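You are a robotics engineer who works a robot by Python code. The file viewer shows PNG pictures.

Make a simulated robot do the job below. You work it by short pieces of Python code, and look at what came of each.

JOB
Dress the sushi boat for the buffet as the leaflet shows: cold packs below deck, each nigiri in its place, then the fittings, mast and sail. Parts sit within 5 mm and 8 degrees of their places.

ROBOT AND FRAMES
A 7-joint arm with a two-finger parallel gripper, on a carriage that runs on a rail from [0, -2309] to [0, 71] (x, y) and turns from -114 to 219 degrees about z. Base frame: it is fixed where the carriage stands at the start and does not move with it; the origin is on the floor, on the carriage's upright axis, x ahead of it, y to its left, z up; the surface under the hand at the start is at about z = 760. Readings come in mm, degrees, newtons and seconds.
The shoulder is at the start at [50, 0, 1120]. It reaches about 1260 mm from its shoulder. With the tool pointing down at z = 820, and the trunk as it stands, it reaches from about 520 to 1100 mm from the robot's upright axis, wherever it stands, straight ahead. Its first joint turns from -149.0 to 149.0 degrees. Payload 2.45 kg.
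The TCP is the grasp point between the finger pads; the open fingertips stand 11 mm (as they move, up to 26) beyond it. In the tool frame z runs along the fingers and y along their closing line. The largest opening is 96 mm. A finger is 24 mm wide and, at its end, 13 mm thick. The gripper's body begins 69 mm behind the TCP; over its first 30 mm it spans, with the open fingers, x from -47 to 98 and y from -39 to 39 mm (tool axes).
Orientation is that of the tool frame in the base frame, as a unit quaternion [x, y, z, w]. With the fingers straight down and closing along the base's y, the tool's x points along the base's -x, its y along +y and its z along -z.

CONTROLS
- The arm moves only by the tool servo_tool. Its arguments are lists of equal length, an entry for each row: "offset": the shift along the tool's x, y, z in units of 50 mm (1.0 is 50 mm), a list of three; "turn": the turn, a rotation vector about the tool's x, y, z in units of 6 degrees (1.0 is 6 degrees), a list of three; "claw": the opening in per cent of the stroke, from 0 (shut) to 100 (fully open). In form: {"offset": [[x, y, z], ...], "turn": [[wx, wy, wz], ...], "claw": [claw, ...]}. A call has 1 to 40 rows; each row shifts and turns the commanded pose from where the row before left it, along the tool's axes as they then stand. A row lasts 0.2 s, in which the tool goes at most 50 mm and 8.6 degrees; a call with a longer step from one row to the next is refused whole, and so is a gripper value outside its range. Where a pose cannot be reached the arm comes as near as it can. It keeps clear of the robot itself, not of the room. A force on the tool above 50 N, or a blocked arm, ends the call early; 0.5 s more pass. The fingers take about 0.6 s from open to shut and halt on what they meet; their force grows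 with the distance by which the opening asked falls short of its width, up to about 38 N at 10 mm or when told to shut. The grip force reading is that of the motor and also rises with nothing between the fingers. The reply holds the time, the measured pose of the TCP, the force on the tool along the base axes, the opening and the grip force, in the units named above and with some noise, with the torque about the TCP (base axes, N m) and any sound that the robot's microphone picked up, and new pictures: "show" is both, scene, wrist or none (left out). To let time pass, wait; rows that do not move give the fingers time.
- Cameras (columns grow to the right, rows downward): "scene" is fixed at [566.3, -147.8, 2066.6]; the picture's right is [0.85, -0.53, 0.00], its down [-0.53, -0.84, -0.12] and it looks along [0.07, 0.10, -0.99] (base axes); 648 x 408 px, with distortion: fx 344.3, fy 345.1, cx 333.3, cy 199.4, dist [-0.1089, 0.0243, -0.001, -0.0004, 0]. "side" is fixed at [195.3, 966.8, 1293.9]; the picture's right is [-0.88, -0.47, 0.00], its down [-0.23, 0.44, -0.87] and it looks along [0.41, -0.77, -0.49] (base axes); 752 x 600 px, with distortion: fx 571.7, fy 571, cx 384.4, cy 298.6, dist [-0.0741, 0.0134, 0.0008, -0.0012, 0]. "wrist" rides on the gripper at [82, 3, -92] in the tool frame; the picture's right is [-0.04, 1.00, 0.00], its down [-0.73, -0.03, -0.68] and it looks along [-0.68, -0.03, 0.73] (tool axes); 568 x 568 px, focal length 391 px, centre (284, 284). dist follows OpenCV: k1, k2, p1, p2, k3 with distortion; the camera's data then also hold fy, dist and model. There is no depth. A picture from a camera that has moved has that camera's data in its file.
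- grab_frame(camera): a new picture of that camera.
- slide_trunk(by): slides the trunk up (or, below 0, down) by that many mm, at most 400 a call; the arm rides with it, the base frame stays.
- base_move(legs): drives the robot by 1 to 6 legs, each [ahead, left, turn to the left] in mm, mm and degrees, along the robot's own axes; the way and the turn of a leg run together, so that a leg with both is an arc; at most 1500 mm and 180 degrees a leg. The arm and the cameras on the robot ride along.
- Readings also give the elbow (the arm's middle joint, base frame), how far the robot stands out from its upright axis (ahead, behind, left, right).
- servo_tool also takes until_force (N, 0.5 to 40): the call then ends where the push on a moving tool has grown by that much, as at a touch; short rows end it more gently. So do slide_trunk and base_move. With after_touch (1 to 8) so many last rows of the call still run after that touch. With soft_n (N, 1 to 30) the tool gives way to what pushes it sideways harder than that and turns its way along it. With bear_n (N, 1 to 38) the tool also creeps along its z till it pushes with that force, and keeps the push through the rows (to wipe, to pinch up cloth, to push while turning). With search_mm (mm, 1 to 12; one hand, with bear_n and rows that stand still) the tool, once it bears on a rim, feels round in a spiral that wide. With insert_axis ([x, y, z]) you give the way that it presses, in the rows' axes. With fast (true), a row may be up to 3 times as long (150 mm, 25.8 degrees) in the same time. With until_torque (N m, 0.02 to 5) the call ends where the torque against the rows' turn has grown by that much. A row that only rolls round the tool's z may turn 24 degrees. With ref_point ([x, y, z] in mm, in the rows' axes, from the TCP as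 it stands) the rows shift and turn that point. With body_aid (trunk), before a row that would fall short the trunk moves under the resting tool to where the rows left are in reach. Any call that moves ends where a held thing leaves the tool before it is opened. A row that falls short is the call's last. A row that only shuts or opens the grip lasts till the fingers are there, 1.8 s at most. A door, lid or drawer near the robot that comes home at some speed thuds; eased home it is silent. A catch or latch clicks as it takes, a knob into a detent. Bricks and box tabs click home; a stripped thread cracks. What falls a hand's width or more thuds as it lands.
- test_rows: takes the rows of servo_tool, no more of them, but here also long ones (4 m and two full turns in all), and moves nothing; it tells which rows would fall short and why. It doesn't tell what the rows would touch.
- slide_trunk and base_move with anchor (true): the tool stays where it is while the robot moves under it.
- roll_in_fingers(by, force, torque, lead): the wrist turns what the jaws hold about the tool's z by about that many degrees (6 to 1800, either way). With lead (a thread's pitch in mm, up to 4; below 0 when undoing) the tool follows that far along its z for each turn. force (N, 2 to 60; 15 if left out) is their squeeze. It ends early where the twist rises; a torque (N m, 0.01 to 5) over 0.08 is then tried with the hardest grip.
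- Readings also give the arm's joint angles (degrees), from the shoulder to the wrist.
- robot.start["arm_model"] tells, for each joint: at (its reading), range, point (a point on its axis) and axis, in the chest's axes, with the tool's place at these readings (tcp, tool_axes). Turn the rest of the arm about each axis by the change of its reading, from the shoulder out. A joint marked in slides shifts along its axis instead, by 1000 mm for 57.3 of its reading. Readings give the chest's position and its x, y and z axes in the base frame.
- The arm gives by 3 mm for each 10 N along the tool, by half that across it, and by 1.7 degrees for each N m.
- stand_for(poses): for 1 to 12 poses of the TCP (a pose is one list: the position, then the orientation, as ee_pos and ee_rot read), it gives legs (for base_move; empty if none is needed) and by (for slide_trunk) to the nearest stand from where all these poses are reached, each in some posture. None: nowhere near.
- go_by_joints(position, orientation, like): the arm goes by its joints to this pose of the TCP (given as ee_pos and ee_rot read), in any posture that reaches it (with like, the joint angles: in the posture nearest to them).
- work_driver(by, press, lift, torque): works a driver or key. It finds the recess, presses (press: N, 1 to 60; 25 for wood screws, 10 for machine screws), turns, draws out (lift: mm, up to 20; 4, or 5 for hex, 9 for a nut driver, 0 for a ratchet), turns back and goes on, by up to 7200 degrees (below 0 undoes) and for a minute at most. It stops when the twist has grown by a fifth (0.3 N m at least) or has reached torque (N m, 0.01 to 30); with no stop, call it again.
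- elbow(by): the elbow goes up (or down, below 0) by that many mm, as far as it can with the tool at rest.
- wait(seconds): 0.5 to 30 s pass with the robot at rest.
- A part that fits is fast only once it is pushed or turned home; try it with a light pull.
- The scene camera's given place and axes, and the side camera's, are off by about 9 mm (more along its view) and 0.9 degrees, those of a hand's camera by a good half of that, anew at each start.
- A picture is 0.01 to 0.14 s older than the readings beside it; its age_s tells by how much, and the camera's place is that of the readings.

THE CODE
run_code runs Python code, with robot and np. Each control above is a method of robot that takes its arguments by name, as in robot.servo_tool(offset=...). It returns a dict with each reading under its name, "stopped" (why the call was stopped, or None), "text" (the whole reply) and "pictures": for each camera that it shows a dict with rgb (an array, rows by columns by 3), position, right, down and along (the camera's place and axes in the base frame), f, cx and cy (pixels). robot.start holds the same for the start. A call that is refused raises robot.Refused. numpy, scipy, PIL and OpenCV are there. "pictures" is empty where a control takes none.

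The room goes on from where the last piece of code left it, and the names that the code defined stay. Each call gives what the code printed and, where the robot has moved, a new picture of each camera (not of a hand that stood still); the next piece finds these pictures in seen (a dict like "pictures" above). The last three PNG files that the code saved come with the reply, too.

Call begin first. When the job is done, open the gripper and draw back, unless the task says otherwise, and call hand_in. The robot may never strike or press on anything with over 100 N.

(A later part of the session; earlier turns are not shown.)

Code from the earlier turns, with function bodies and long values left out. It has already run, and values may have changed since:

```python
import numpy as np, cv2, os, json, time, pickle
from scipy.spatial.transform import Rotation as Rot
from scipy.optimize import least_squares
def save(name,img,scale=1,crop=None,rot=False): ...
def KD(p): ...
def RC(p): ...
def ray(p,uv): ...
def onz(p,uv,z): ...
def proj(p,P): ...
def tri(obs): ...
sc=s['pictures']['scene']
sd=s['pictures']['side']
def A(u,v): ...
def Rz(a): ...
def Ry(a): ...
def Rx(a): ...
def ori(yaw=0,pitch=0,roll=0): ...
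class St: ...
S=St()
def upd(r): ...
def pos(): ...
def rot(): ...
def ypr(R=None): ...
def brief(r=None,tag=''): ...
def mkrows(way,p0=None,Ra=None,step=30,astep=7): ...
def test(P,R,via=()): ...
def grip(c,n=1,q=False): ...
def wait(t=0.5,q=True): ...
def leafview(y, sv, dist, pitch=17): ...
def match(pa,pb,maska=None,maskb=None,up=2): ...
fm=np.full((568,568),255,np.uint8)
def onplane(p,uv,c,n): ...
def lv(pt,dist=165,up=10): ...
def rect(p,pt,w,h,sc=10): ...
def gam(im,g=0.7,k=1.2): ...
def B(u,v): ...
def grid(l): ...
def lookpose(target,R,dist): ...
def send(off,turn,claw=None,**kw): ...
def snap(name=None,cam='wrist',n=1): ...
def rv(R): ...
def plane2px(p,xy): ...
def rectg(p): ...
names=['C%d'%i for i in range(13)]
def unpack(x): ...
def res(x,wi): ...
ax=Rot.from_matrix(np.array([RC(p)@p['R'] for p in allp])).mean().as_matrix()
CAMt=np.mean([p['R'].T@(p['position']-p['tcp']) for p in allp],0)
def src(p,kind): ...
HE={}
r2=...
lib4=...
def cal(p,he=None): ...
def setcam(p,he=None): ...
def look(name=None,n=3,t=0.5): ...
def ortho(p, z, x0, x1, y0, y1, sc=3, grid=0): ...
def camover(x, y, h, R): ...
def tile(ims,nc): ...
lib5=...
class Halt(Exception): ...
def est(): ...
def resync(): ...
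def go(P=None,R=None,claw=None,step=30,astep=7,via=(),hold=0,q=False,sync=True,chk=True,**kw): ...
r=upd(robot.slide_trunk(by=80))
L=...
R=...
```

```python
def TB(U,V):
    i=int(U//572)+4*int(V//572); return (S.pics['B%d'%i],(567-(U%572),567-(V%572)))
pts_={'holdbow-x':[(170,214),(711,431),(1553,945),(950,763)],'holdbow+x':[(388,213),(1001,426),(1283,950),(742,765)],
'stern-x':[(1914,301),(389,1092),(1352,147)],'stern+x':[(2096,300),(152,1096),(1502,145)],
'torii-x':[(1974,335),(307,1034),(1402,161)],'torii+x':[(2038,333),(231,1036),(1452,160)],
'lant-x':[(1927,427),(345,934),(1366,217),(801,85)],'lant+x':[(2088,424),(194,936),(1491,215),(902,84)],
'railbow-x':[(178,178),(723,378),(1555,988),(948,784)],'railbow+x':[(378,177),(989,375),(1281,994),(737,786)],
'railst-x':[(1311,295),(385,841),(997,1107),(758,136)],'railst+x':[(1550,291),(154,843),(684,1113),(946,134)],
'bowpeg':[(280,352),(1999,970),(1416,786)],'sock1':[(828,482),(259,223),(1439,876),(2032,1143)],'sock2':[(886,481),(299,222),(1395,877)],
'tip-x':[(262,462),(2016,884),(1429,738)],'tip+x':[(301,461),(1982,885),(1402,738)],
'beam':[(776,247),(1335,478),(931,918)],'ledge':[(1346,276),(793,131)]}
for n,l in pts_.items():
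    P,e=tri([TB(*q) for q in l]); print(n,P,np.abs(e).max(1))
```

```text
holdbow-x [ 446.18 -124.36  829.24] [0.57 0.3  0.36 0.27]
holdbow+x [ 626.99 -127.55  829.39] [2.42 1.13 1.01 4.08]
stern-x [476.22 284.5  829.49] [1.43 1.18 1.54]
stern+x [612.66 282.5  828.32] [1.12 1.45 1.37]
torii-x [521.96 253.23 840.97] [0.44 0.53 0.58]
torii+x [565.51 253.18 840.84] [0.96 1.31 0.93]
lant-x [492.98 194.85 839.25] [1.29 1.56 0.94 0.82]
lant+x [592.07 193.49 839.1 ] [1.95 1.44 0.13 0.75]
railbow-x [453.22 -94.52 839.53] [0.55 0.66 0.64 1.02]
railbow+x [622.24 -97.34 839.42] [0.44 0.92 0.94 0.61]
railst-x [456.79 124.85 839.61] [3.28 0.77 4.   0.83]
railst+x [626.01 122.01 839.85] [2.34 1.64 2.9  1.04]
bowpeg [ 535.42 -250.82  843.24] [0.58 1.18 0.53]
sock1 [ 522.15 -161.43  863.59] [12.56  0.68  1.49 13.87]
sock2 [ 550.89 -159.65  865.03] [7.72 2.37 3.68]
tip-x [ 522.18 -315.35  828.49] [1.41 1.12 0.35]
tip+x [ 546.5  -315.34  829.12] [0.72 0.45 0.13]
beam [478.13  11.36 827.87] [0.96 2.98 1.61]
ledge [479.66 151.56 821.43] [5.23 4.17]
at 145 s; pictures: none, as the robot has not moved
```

```python
lib6=r'''
from scipy.ndimage import map_coordinates, gaussian_filter1d
def imgf(p):
    if 'f32' not in p: p['f32']=p['rgb'].astype(np.float32)
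    return p['f32']
def findedges(p,segs,rng=4,ds=4,mask=None,minG=3,sign=None,trim=0.06,feat=None):
    # returns rows (segment index, t, u, v, strength)
    mask=p.get('mask',fm) if mask is None else mask
    im=imgf(p) if feat is None else feat(imgf(p))[...,None]
    out=[]; ss=np.arange(-rng-2,rng+2.01,0.25)
    for k,sg in enumerate(segs):
        A_,B_=np.array(sg[0],float),np.array(sg[1],float)
        n=max(2,int(np.linalg.norm(B_-A_)/ds)); t=np.linspace(trim,1-trim,n); P=A_+t[:,None]*(B_-A_)
        ok=(P-p['position'])@p['along']>30
        if ok.sum()<1: continue
        t=t[ok];P=P[ok]
        uv=proj(p,P); d=proj(p,P+(B_-A_)*1e-3)-uv; d/=np.linalg.norm(d,axis=1,keepdims=True); nn=np.c_[-d[:,1],d[:,0]]
        H_,W_=im.shape[:2]
        for ti,q,ni,di in zip(t,uv,nn,d):
            if not(rng+3<q[0]<W_-rng-4 and rng+3<q[1]<H_-rng-4) or (mask is not False and not mask[int(q[1]),int(q[0])]): continue
            pr=0
            for o in(-1,0,1):
                X=q+o*di+ss[:,None]*ni
                pr=pr+np.stack([map_coordinates(im[...,c],[X[:,1],X[:,0]],order=1) for c in range(im.shape[2])],1)/3
            g=gaussian_filter1d(pr,2.5,axis=0,order=1)*4
            if len(sg)>2 and sg[2] is not None:
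                # sg[2]: 3D direction toward the brighter side
                b=proj(p,A_+ti*(B_-A_)+np.array(sg[2])*0.1)-q; g=np.clip(g.mean(1)*np.sign(b@ni),0,None)
            else: g=np.linalg.norm(g,axis=1)/np.sqrt(g.shape[1])
            i=8+np.argmax(g[8:-8])
            if g[i]<minG or i<=8 or i>=len(g)-9: continue
            e=(g[i-1]-g[i+1])/(2*(g[i-1]-2*g[i]+g[i+1])-1e-9)
            out.append((k,ti,*(q+ni*(ss[i]+e*.25)),g[i]))
    return np.array(out).reshape(-1,5)
def edgeres(p,segs,E):
    if len(E)==0: return np.zeros(0)
    Sg=np.array([[s[0],s[1]] for s in segs],float); k=E[:,0].astype(int)
    P=Sg[k,0]+E[:,1:2]*(Sg[k,1]-Sg[k,0]); uv=proj(p,P); d=proj(p,P+(Sg[k,1]-Sg[k,0])*1e-3)-uv; d/=np.linalg.norm(d,axis=1,keepdims=True)
    return (E[:,2]-uv[:,0])*-d[:,1]+(E[:,3]-uv[:,1])*d[:,0]
def draw(p,segs,sc=2,crop=None,col=(0,255,0),pts=(),g=1.0,E=None):
    x0,y0,x1,y1=crop or (0,0,p['rgb'].shape[1],p['rgb'].shape[0])
    x0,y0=max(0,int(x0)),max(0,int(y0)); im=cv2.resize(p['rgb'][y0:int(y1),x0:int(x1)],None,fx=sc,fy=sc,interpolation=cv2.INTER_CUBIC)
    if g!=1: im=gam(im,g,1.0)
    f=lambda q:tuple(int(round(v*16)) for v in np.clip((np.array(q)-[x0,y0]+.5)*sc-.5,-1e5,1e5))
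    for s_ in segs:
        A_,B_=np.array(s_[0],float),np.array(s_[1],float); P=A_+np.linspace(0,1,12)[:,None]*(B_-A_); P=P[(P-p['position'])@p['along']>20]
        if len(P)>1: uv=proj(p,P); cv2.line(im,f(uv[0]),f(uv[-1]),col,1,cv2.LINE_AA,4)
    for P in pts: cv2.circle(im,f(proj(p,np.array(P,float))),32,(255,0,255),-1,cv2.LINE_AA,4)
    if E is not None:
        for e in E: cv2.circle(im,f(e[2:4]),16,(0,0,255),-1,cv2.LINE_AA,4)
    return im
def around(p,P,r):
    u,v=proj(p,np.array(P,float)); H_,W_=p['rgb'].shape[:2]; u=min(max(u,r),W_-r); v=min(max(v,r),H_-r); return (int(u-r),int(v-r),int(u-r)+2*r,int(v-r)+2*r)
def loop(P): return [(P[i],P[(i+1)%len(P)]) for i in range(len(P))]
def circ(c,r,n=16,R=np.eye(3)):
    a=np.arange(n)*2*np.pi/n; return loop(list(np.array(c,float)+np.c_[r*np.cos(a),r*np.sin(a),0*a]@R.T))
def rectl(c,yaw,a,b): 
    return loop(list(np.array(c,float)+np.array([[a,b,0],[-a,b,0],[-a,-b,0],[a,-b,0]])/2@Rz(yaw).T))
def fit(pics,model,x0,rngs=(5,3,2),prior=None,q=False,**kw):
    x=np.array(x0,float); x0=x.copy(); pw=np.zeros(len(x)) if prior is None else np.array(prior,float)
    for rng in rngs:
        Es=[findedges(p,model(x,p),rng,**kw) for p in pics]
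        f=lambda x:np.concatenate([edgeres(p,model(x,p),E) for p,E in zip(pics,Es)]+[(x-x0)*pw])
        so=least_squares(f,x,loss='soft_l1',f_scale=0.4); x=so.x
    n=sum(len(E) for E in Es)
    if not q: print('fit',x,'n',[len(E) for E in Es],'med',np.round(np.median(np.abs(so.fun[:n])),2),'rms',np.round(np.sqrt(np.mean(so.fun[:n]**2)),2))
    S.Es=Es
    return x
'''
open('lib6.py','w').write(lib6); exec(lib6)
def bf(b,u,v,z=0): 
    return np.array([b[0],b[1],b[3]])+Rz(b[2])@np.array([v,-u,z])
def boatm(x,p=None):
    b=x[:4]; hl,hw,us,ws,um,wm,ut,wt=x[4:12]
    o=[(-us,ws),(-hl,hw),(hl,hw),(um,wm),(ut,wt)]; o=o+[(u,-v) for u,v in o[::-1]]
    P=[bf(b,*q) for q in o]; c=bf(b,0,0); segs=[]
    for A_,B_ in loop(P):
        n=np.cross([0,0,1],B_-A_); n/=np.linalg.norm(n); n*=np.sign(n@(c-A_)); segs.append((A_,B_,n))
    for s_ in(1,-1): segs.append((bf(b,s_*hl,-58),bf(b,s_*hl,58),None))
    return segs
BP=[S.pics['B%d'%i] for i in range(8)]+[S.pics['V%d'%i] for i in range(1,5)]
xb=fit(BP,boatm,[539,14,-1,829.3,140,90,270,68,230,55,330,12],rngs=(8,4,2),minG=5)
save('a.png',tile([draw(p,boatm(xb),1.5) for p in [BP[0],BP[3],BP[5],BP[7]]],2))
for p,E in zip(BP,S.Es): print(np.round(np.sqrt(np.mean(edgeres(p,boatm(xb),E)**2)),2),end=' ')
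```

```text
fit [539.66  13.99  -0.93 828.66 139.87  91.84 269.19  68.14 239.76  62.07 330.05  12.02] n [252, 256, 200, 81, 306, 271, 185, 88, 104, 119, 134, 123] med 0.53 rms 0.77
0.53 1.19 0.59 0.73 1.09 0.39 0.33 0.45 0.9 0.71 0.87 0.38
at 145 s; pictures: a.png
```

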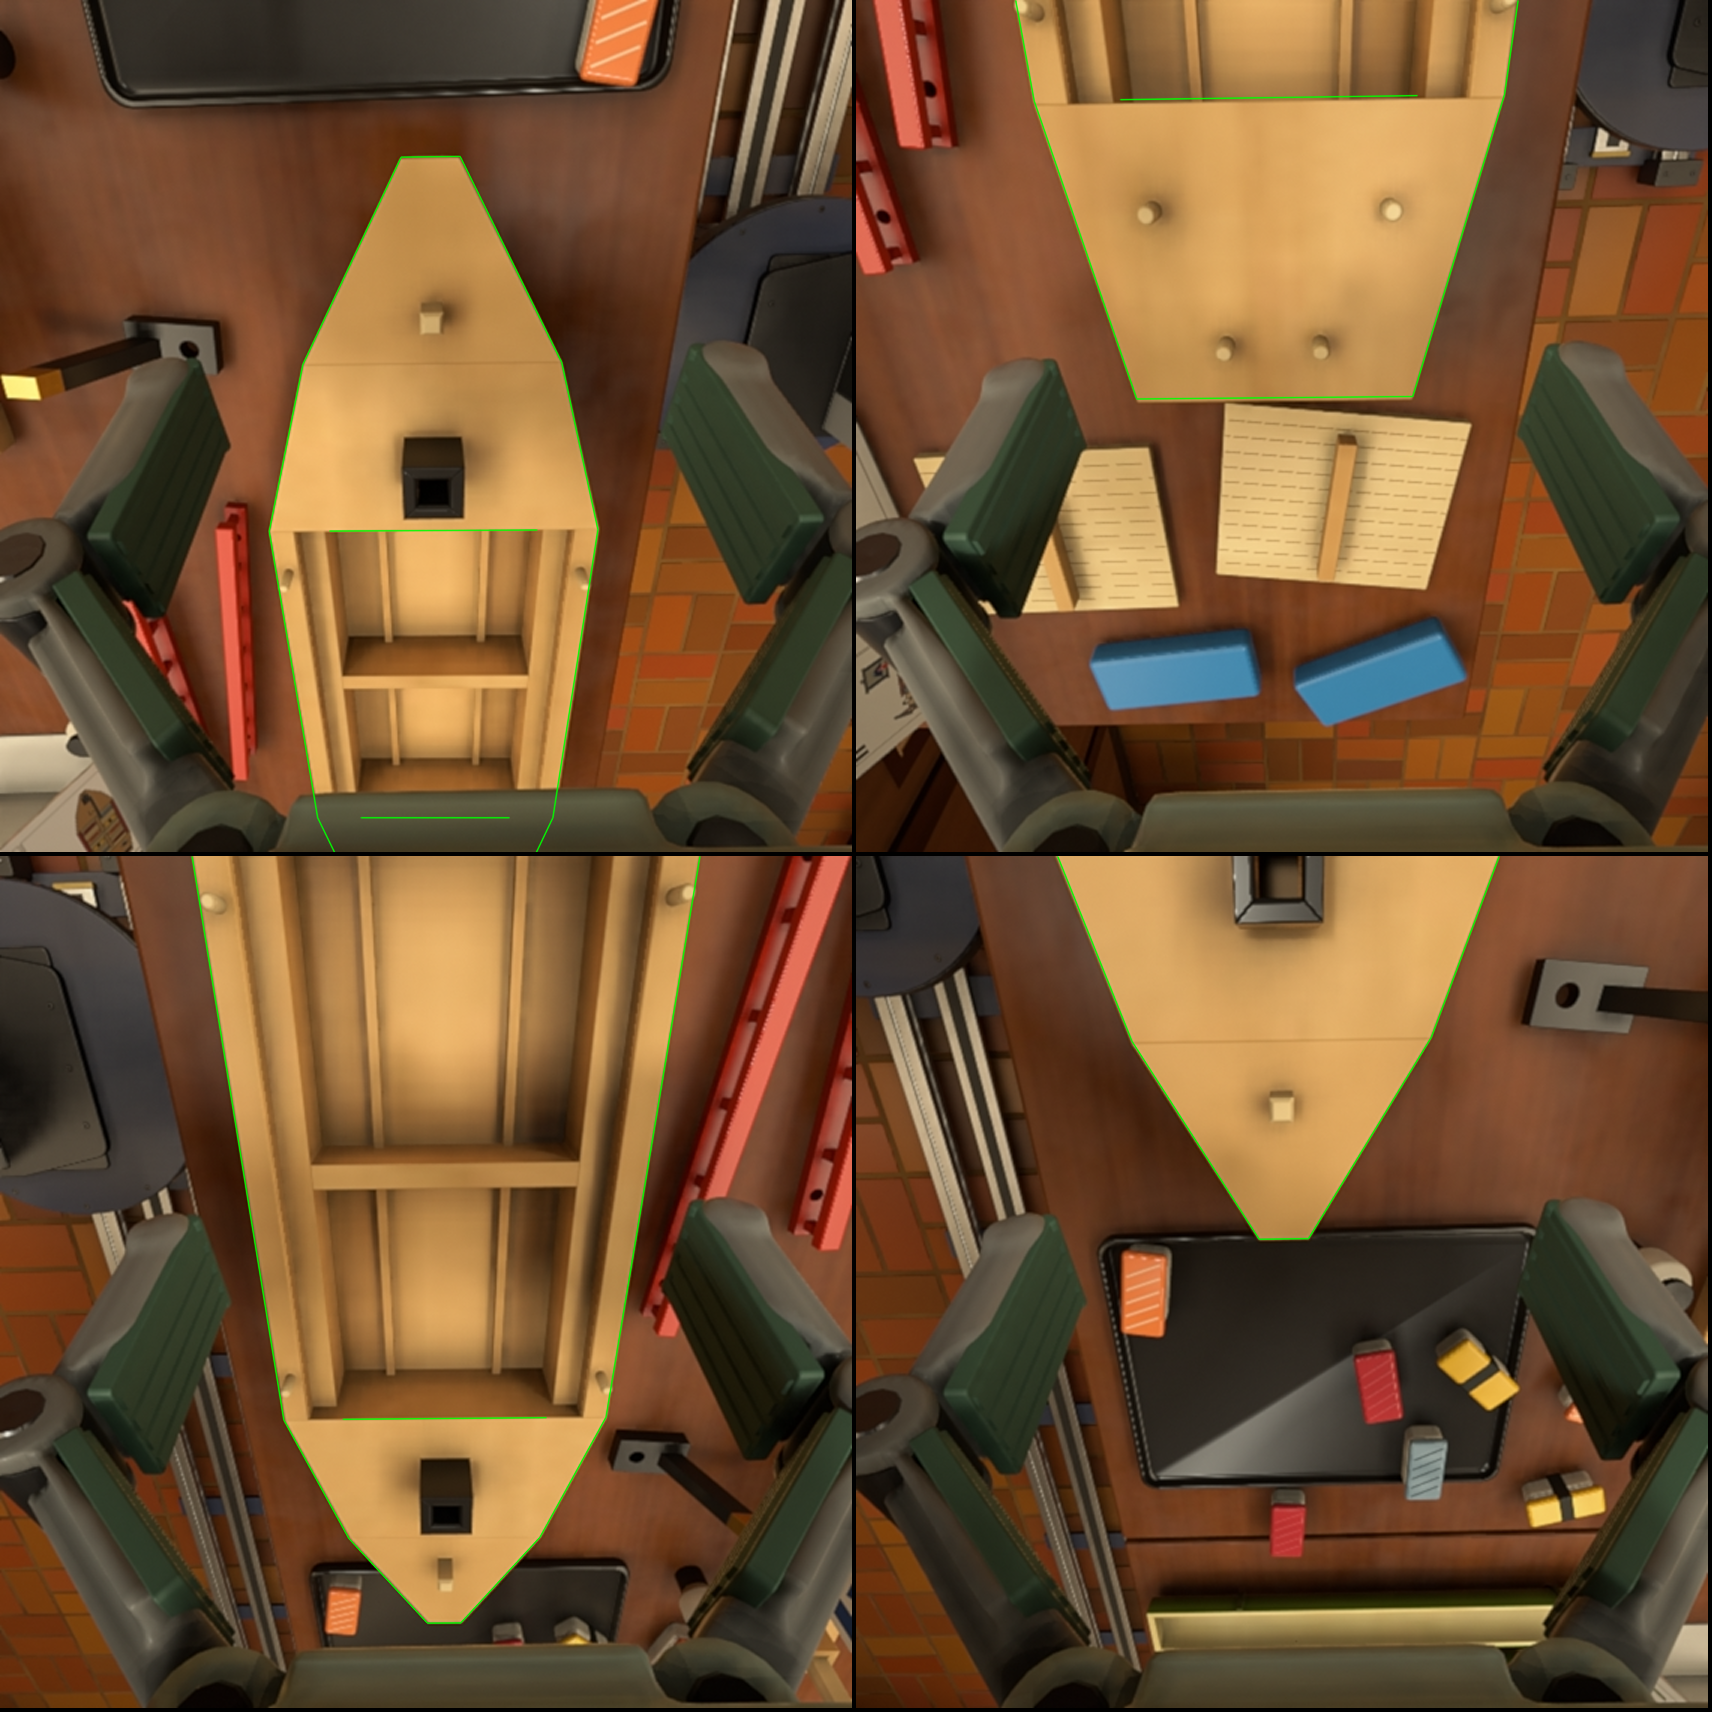

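```python
DIM=[140,92,270,68,240,62,330,12]
def bm4(x,p=None): return boatm(np.r_[x[:4],DIM])
T=[src(S.pics[n],'avg') for n in names]
def tmp(p,he,d):
    q=dict(p); q['T']=p['T']+d[:3]; q['TR']=Rot.from_rotvec(np.radians(d[3:]/10)).as_matrix()@p['TR']; setcam(q,he); return q
x=np.r_[HE['avg'],xb[:4],np.zeros(6*len(BP))]
for it in range(2):
    Es=[findedges(tmp(p,x[7:13],x[17+6*i:23+6*i]),bm4(x[13:17]),3,minG=5) for i,p in enumerate(BP)]
    def f(x):
        o=[r2(x[:13],True).ravel()*np.tile([1,1,1,10/6,10/6,10/6],13)/0.42, x[17:]/0.42]; sg=bm4(x[13:17])
        for i,(p,E) in enumerate(zip(BP,Es)):
            e=edgeres(tmp(p,x[7:13],x[17+6*i:23+6*i]),sg,E); o.append(np.clip(e,-1,1)/0.6)
        return np.concatenate(o)
    so=least_squares(f,x,max_nfev=12); x=so.x
cov=np.linalg.inv(so.jac.T@so.jac); print('he',x[7:13],np.sqrt(np.diag(cov))[7:13],'boat',x[13:17],np.sqrt(np.diag(cov))[13:17]); print(x[17:].reshape(-1,6)); print(np.std(so.fun[150:])*.6)
S.he=x[7:13].copy(); BOAT=x[13:17].copy()
for p in S.pics.values():
    if 'T' in p: setcam(p)
BPr=[tmp(p,S.he,x[17+6*i:23+6*i]) for i,p in enumerate(BP)]
```

```text
he [ 0.43  0.05  0.54 -2.19 -5.26  8.08] [0.02 0.02 0.03 0.28 0.15 0.71] boat [539.54  13.87  -0.87 829.07] [0.14 0.14 0.03 0.76]
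[[ 0.05  0.28 -0.6  -0.09  0.   -0.49]
 [ 0.57 -0.44  0.63  0.38 -0.17 -0.29]
 [ 0.12  0.09 -0.56 -0.14  0.03  0.05]
 [-0.49 -0.57 -0.23 -0.28  0.12  0.12]
 [-0.8   0.51 -0.32 -0.7   0.38 -0.29]
 [-0.24 -0.37  0.05  0.59  0.06  0.19]
 [ 0.08 -0.26  0.04  0.29 -0.05  0.52]
 [ 0.32  0.05 -0.08  0.01 -0.1   0.  ]
 [-0.11 -0.08  0.53 -0.15  0.11  0.07]
 [ 0.65  0.2   0.79  0.1  -0.16 -0.19]
 [-0.31  0.37 -0.27  0.17  0.06 -0.31]
 [ 0.16  0.21  0.05  0.12 -0.06 -0.13]]
0.16999234460482915
at 145 s; pictures: none, as the robot has not moved
```

```python
def tob(P,b=None):
    b=BOAT if b is None else b
    q=(np.array(P)-[b[0],b[1],b[3]])@Rz(b[2]); return np.stack([-q[...,1],q[...,0],q[...,2]],-1)
def bp(u,v,z=0): return bf(BOAT,u,v,z)
for i in range(8): S.pics['B%dr'%i]=BPr[i]
def R15(k,U,V): return (S.pics[k],((U%856+.5)/1.5-.5,(V%856+.5)/1.5-.5))
for n,l in {'rib-x outer@beam':[R15('B5r',373,1147),R15('B0r',484,640)],}.items(): pass
ims=[]
for k,P,r_ in [('B5r',bp(0,-60,-20),95),('B1r',bp(0,-60,-20),95),('B2r',bp(-130,60,-10),95),('B6r',bp(130,60,-10),95)]:
    c=around(S.pics[k],P,r_); print(k,c); ims.append(draw(S.pics[k],[],4,c))
save('a.png',tile(ims,2))
```

```text
B5r (119, 114, 309, 304)
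B1r (261, 214, 451, 404)
B2r (109, 190, 299, 380)
B6r (285, 76, 475, 266)
at 145 s; pictures: a.png
```

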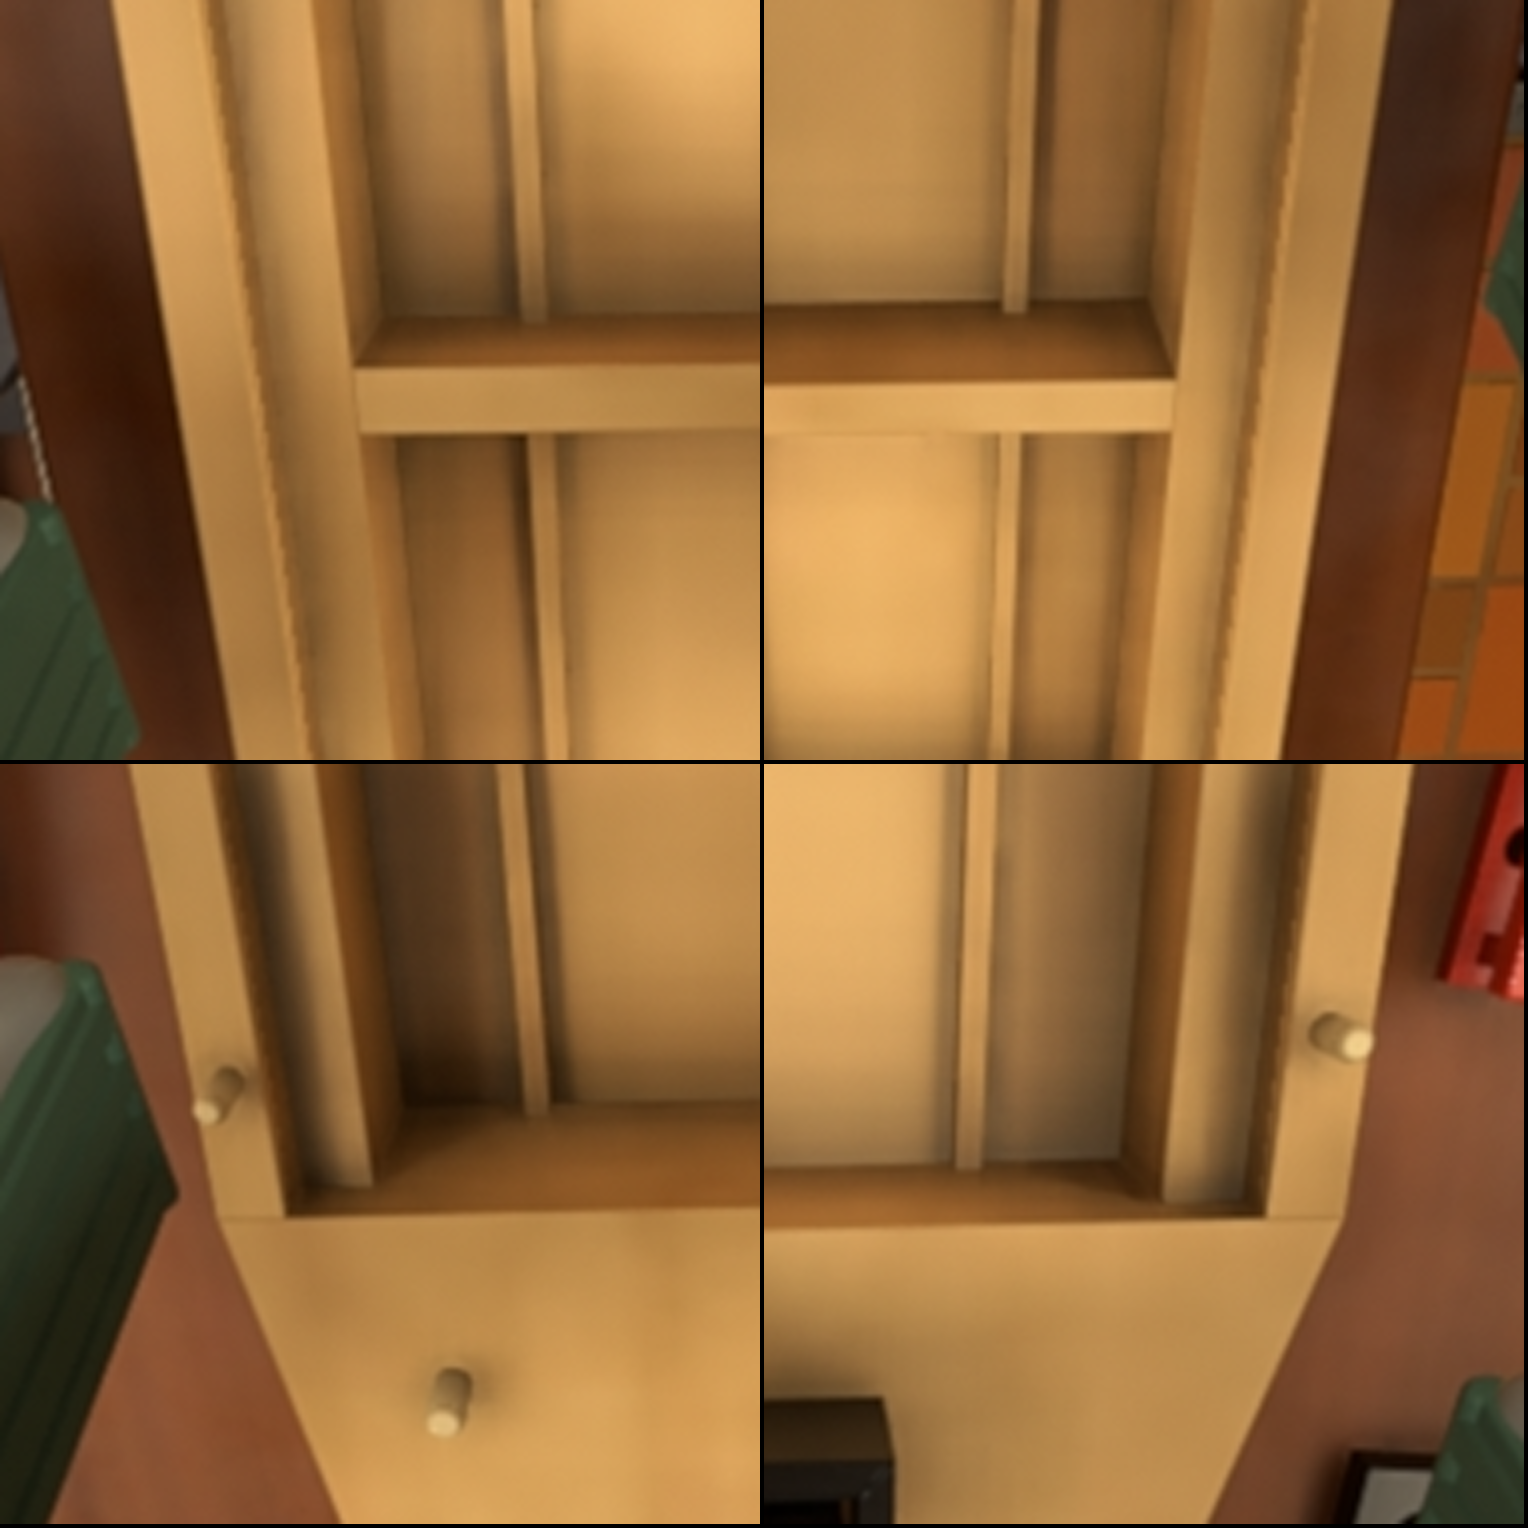

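```python
crops=[('B5r',(119,114)),('B1r',(261,214)),('B2r',(109,190)),('B6r',(285,76))]
def C4(U,V,crops=None,sc=4,W=764,nc=2):
    crops=crops or globals()['crops']
    k,o=crops[int(U//W)+nc*int(V//W)]; return S.pics[k],(o[0]+(U%W+.5)/sc-.5,o[1]+(V%W+.5)/sc-.5)
P,e=tri([C4(355,368),C4(1172,432)]); print('beam top stern side',tob(P),e)
P,e=tri([C4(360,435),C4(1176,379)]); print('beam top bow side',tob(P),e)
ud=Rz(BOAT[2])@[0,-1,0]
def onu(q,u): return tob(onplane(q[0],q[1],bp(u,0),ud))
print('floor',onu(C4(381,317),-6),onu(C4(1148,299),6),onu(C4(403,1108),-140),onu(C4(1121,1159),140))
print('rib',onu(C4(521,321),-6),onu(C4(547,321),-6),onu(C4(1004,313),6),onu(C4(1027,313),6),onu(C4(525,1115),-140),onu(C4(549,1115),-140),onu(C4(956,1170),140),onu(C4(981,1170),140))
print('ledge',onu(C4(373,1187),-140),onu(C4(1164,1202),140),onu(C4(1247,1200),140),'wall',onu(C4(286,1217),-140),onu(C4(1266,1218),140))
PEG={'railbow+':(110,85),'railbow-':(110,-85),'railst+':(-110,85),'railst-':(-110,-85),'lant+':(-180,50),'lant-':(-180,-50),'tor+':(-240,22),'tor-':(-240,-22),'bow':(265,0)}
for n in ['torii-x','torii+x','lant-x','lant+x','railbow-x','railbow+x','railst-x','railst+x','bowpeg']:
    l=[TB(*q) for q in pts_[n]]; l=[(BPr[[i for i in range(8) if S.pics['B%d'%i] is p][0]],uv) for p,uv in l]
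    print(n,tob(tri(l)[0]))
ims=[]
for k,P in [('B0r',bp(265,0,7)),('B7r',bp(265,0,7)),('B6r',bp(265,0,7)),('B3r',bp(-240,22,6)),('B2r',bp(-180,50,6)),('B4r',bp(-110,85,6))]:
    ims.append(draw(S.pics[k],[],10,around(S.pics[k],P,22),pts=[P+[0,0,-P[2]+BOAT[3]]]))
for k,P in [('B0r',bp(185,0,20)),('B1r',bp(185,0,20)),('B6r',bp(185,0,20))]:
    ims.append(draw(S.pics[k],[],5,around(S.pics[k],P,44),g=0.6))
save('a.png',tile(ims,3))
```

```text
beam top stern side [ -5.81 -63.34 -10.96] [[-0.53  0.05]
 [-0.46 -0.04]]
beam top bow side [  6.74 -63.55 -11.42] [[-0.12  0.01]
 [-0.11 -0.01]]
floor [ -6.   -63.83 -45.13] [  6.   -63.91 -46.91] [-140.     63.55  -46.72] [140.    64.22 -48.29]
rib [ -6.   -35.88 -40.69] [ -6.   -30.81 -40.42] [  6.   -31.16 -41.41] [  6.   -36.23 -41.26] [-140.     36.15  -41.96] [-140.    30.9  -41.7] [140.    31.23 -42.01] [140.    35.98 -41.51]
ledge [-140.     63.71  -11.33] [140.    64.68 -13.08] [140.    79.27 -13.15] wall [-140.     78.6    -0.14] [140.    79.    -0.44]
torii-x [-239.44  -21.65   10.93]
torii+x [-240.02   22.2    10.73]
lant-x [-180.2   -49.43   10.78]
lant+x [-180.19   49.92   10.44]
railbow-x [109.71 -84.79  10.71]
railbow+x [110.2   84.93  10.53]
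railst-x [-110.22  -84.77   10.79]
railst+x [-109.61   85.18   10.93]
bowpeg [264.7    0.06  14.37]
at 145 s; pictures: a.png
```

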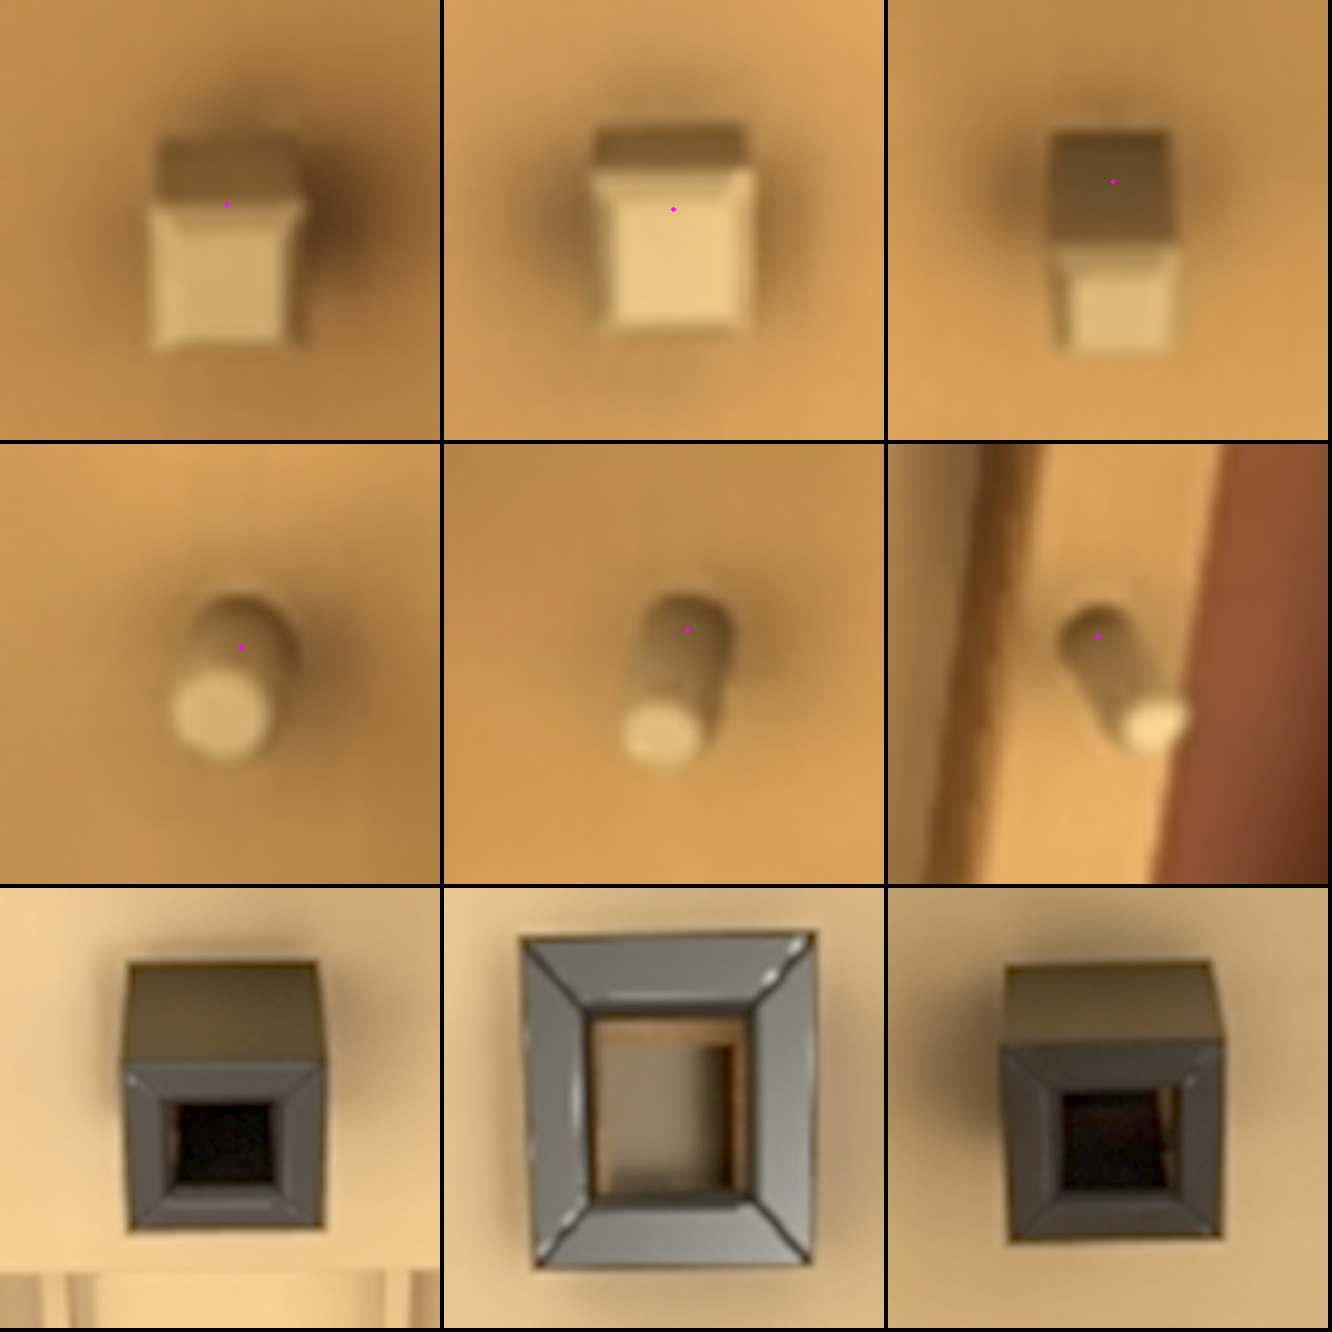

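```python
crops=[('B0r',around(S.pics['B0r'],bp(185,0,20),44)[:2]),('B1r',around(S.pics['B1r'],bp(185,0,20),44)[:2]),('B6r',around(S.pics['B6r'],bp(185,0,20),44)[:2])]
def C5(U,V): return C4(U,V-888,crops,5,444,3)
for l in [[(123,1061),(521,937),(1222,1240)],[(326,1059),(817,931),(1008,1242)],[(128,1231),(534,1269),(1224,1038)],[(325,1229),(812,1265),(1001,1042)]]:
    P,e=tri([C5(*q) for q in l]); print('sock',tob(P),np.abs(e).max())
print([tob(onz(*C5(*q),BOAT[3]+26)) for q in [(587,1013),(752,1008),(592,1203),(752,1201)]])
go([600,-100,1000],ori(0,0))
for c in [100,80,60,45,30,15,0]:
    grip(c,4,q=True); p=look('G%d'%c); print(c,S.last['grip_width'],S.last['gripper_force'])
grip(100,4)
def toolcam(p):
    q=dict(p); q['T']=np.zeros(3); q['TR']=np.eye(3); setcam(q); return q
ims=[]
for c in [100,80,60,45,30,0]:
    q=toolcam(S.pics['G%d'%c]); w=q['w']/2; segs=[]
    for s_ in(1,-1):
        for z in(-20,-10,0,10,20,30): segs.append(([-12,s_*w,z],[12,s_*w,z]))
    ims.append(draw(q,segs,1.5,(60,120,520,500),g=0.6))
save('a.png',tile(ims,2))
```

```text
sock [199.73  14.32  29.57] 0.433095586048978
sock [199.68 -14.64  29.28] 0.3972437058380933
sock [170.26  14.39  29.35] 0.43496665097529785
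sock [170.22 -14.71  29.18] 0.3215585817808915
[array([193.45,   8.28,  26.  ]), array([193.63,  -8.54,  26.  ]), array([176.38,   8.38,  26.  ]), array([176.31,  -8.58,  26.  ])]
 t 147.9 pos [599.3, -99.5, 998.7] ypr [0.11 0.11 0.23] F [0.2, 0.2, -0.8] M [-0.02, -0.01, -0.01] w 96.1 gf 0.1 stop None
    > joints allow a turn about the tool's z of: [180.0, -160.0]
100 96.1 0.1
80 76.5 0.0
60 57.8 0.1
45 42.8 0.0
30 28.9 0.1
15 13.7 0.1
0 0.1 30.4
 t 161.4 pos [599.2, -99.6, 998.6] ypr [0.   0.11 0.34] F [0.1, 0.7, 0.8] M [-0.01, 0.0, -0.02] w 95.9 gf 0.1 stop None
    > mean force: [0.13, -0.01, 0.05]
    > joints allow a turn about the tool's z of: [180.0, -160.0]
at 161 s; pictures: scene, wrist, side, a.png
```

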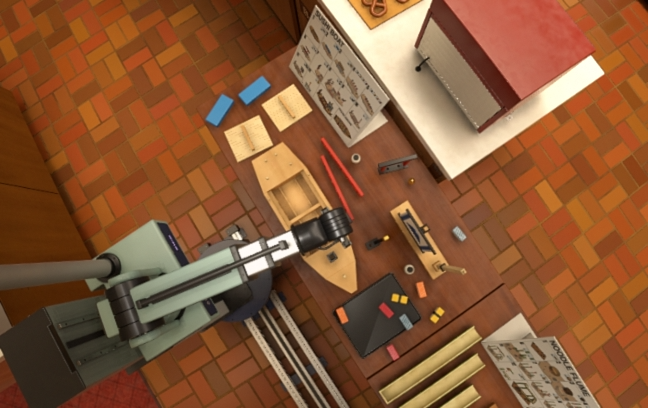

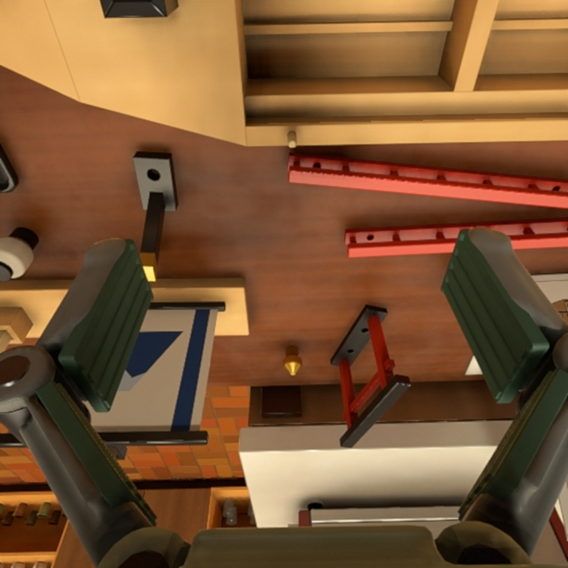

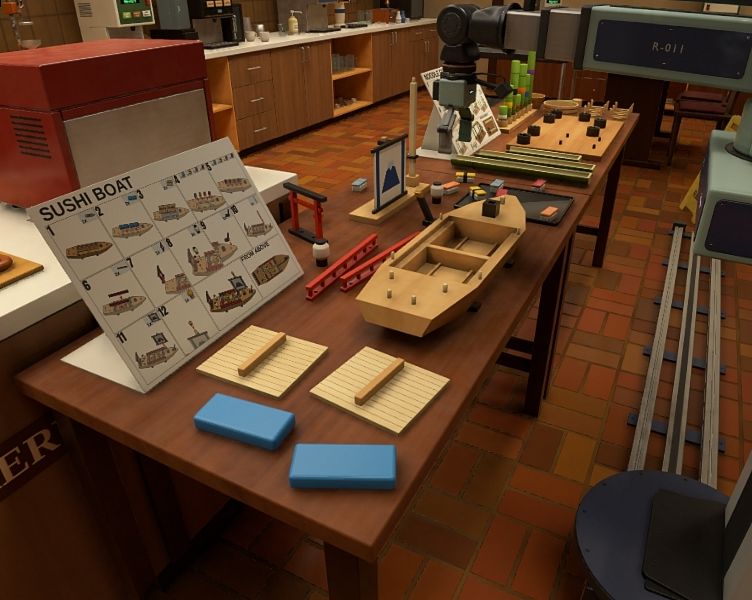

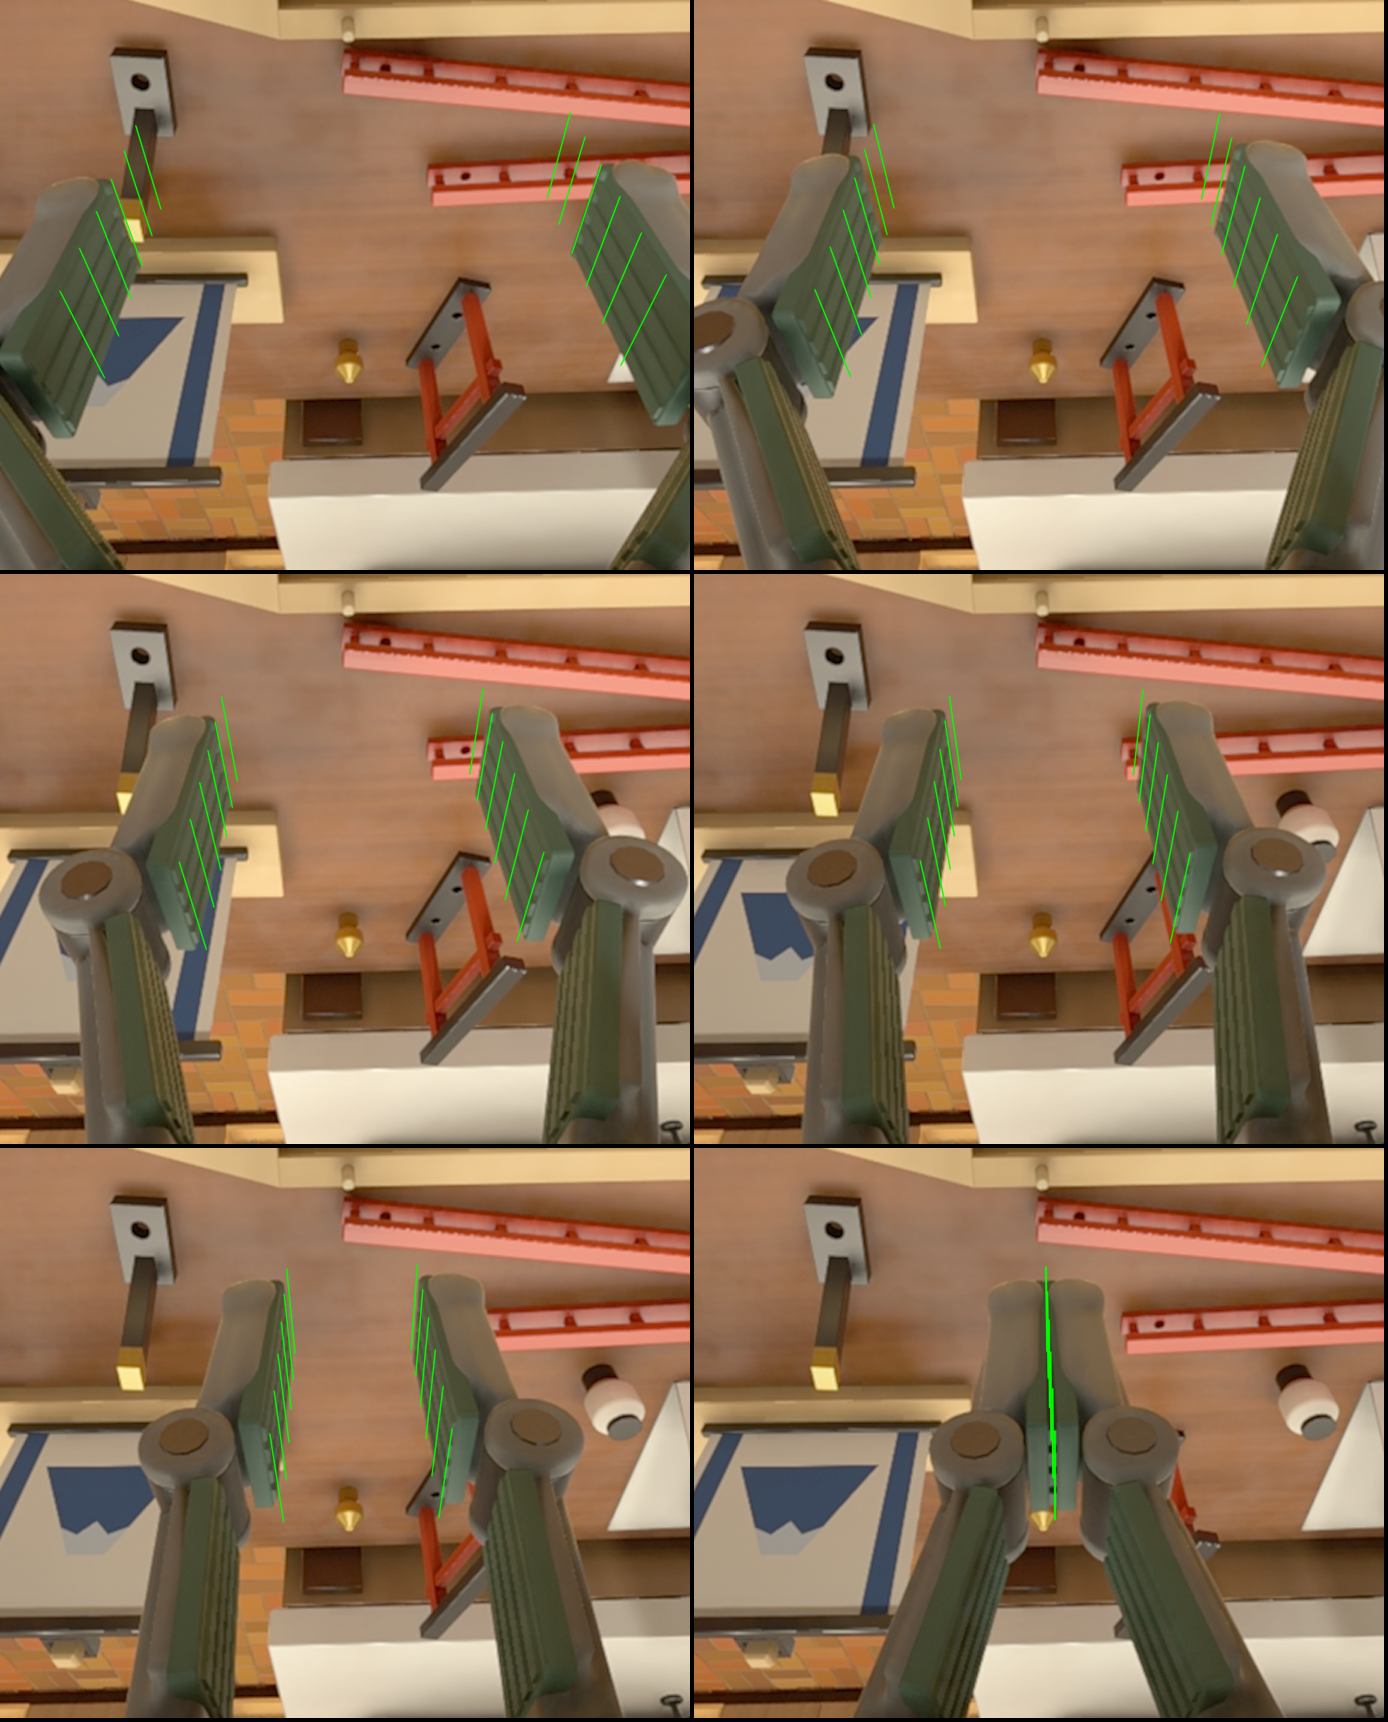

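```python
L=[('K0',(440,450,1050),ori(0,-15)),('K1',(620,440,1050),ori(0,-15)),('K2',(520,400,1050),ori(90,-15)),('K3',(660,400,1050),ori(90,-15))]
for n,c,R in L:
    P=camover(*c,R); go(P,R,q=True); p=look(n)
save('a.png',tile([draw(S.pics[n],[],1.4) for n,c,R in L],2))
save('b.png',tile([ortho(S.pics[n],z,380,790,280,620,2,50) for n,z in [('K0',784),('K1',766),('K2',784),('K3',766)]],2))
```

```text
at 175 s; pictures: scene, wrist, side, a.png, b.png
```

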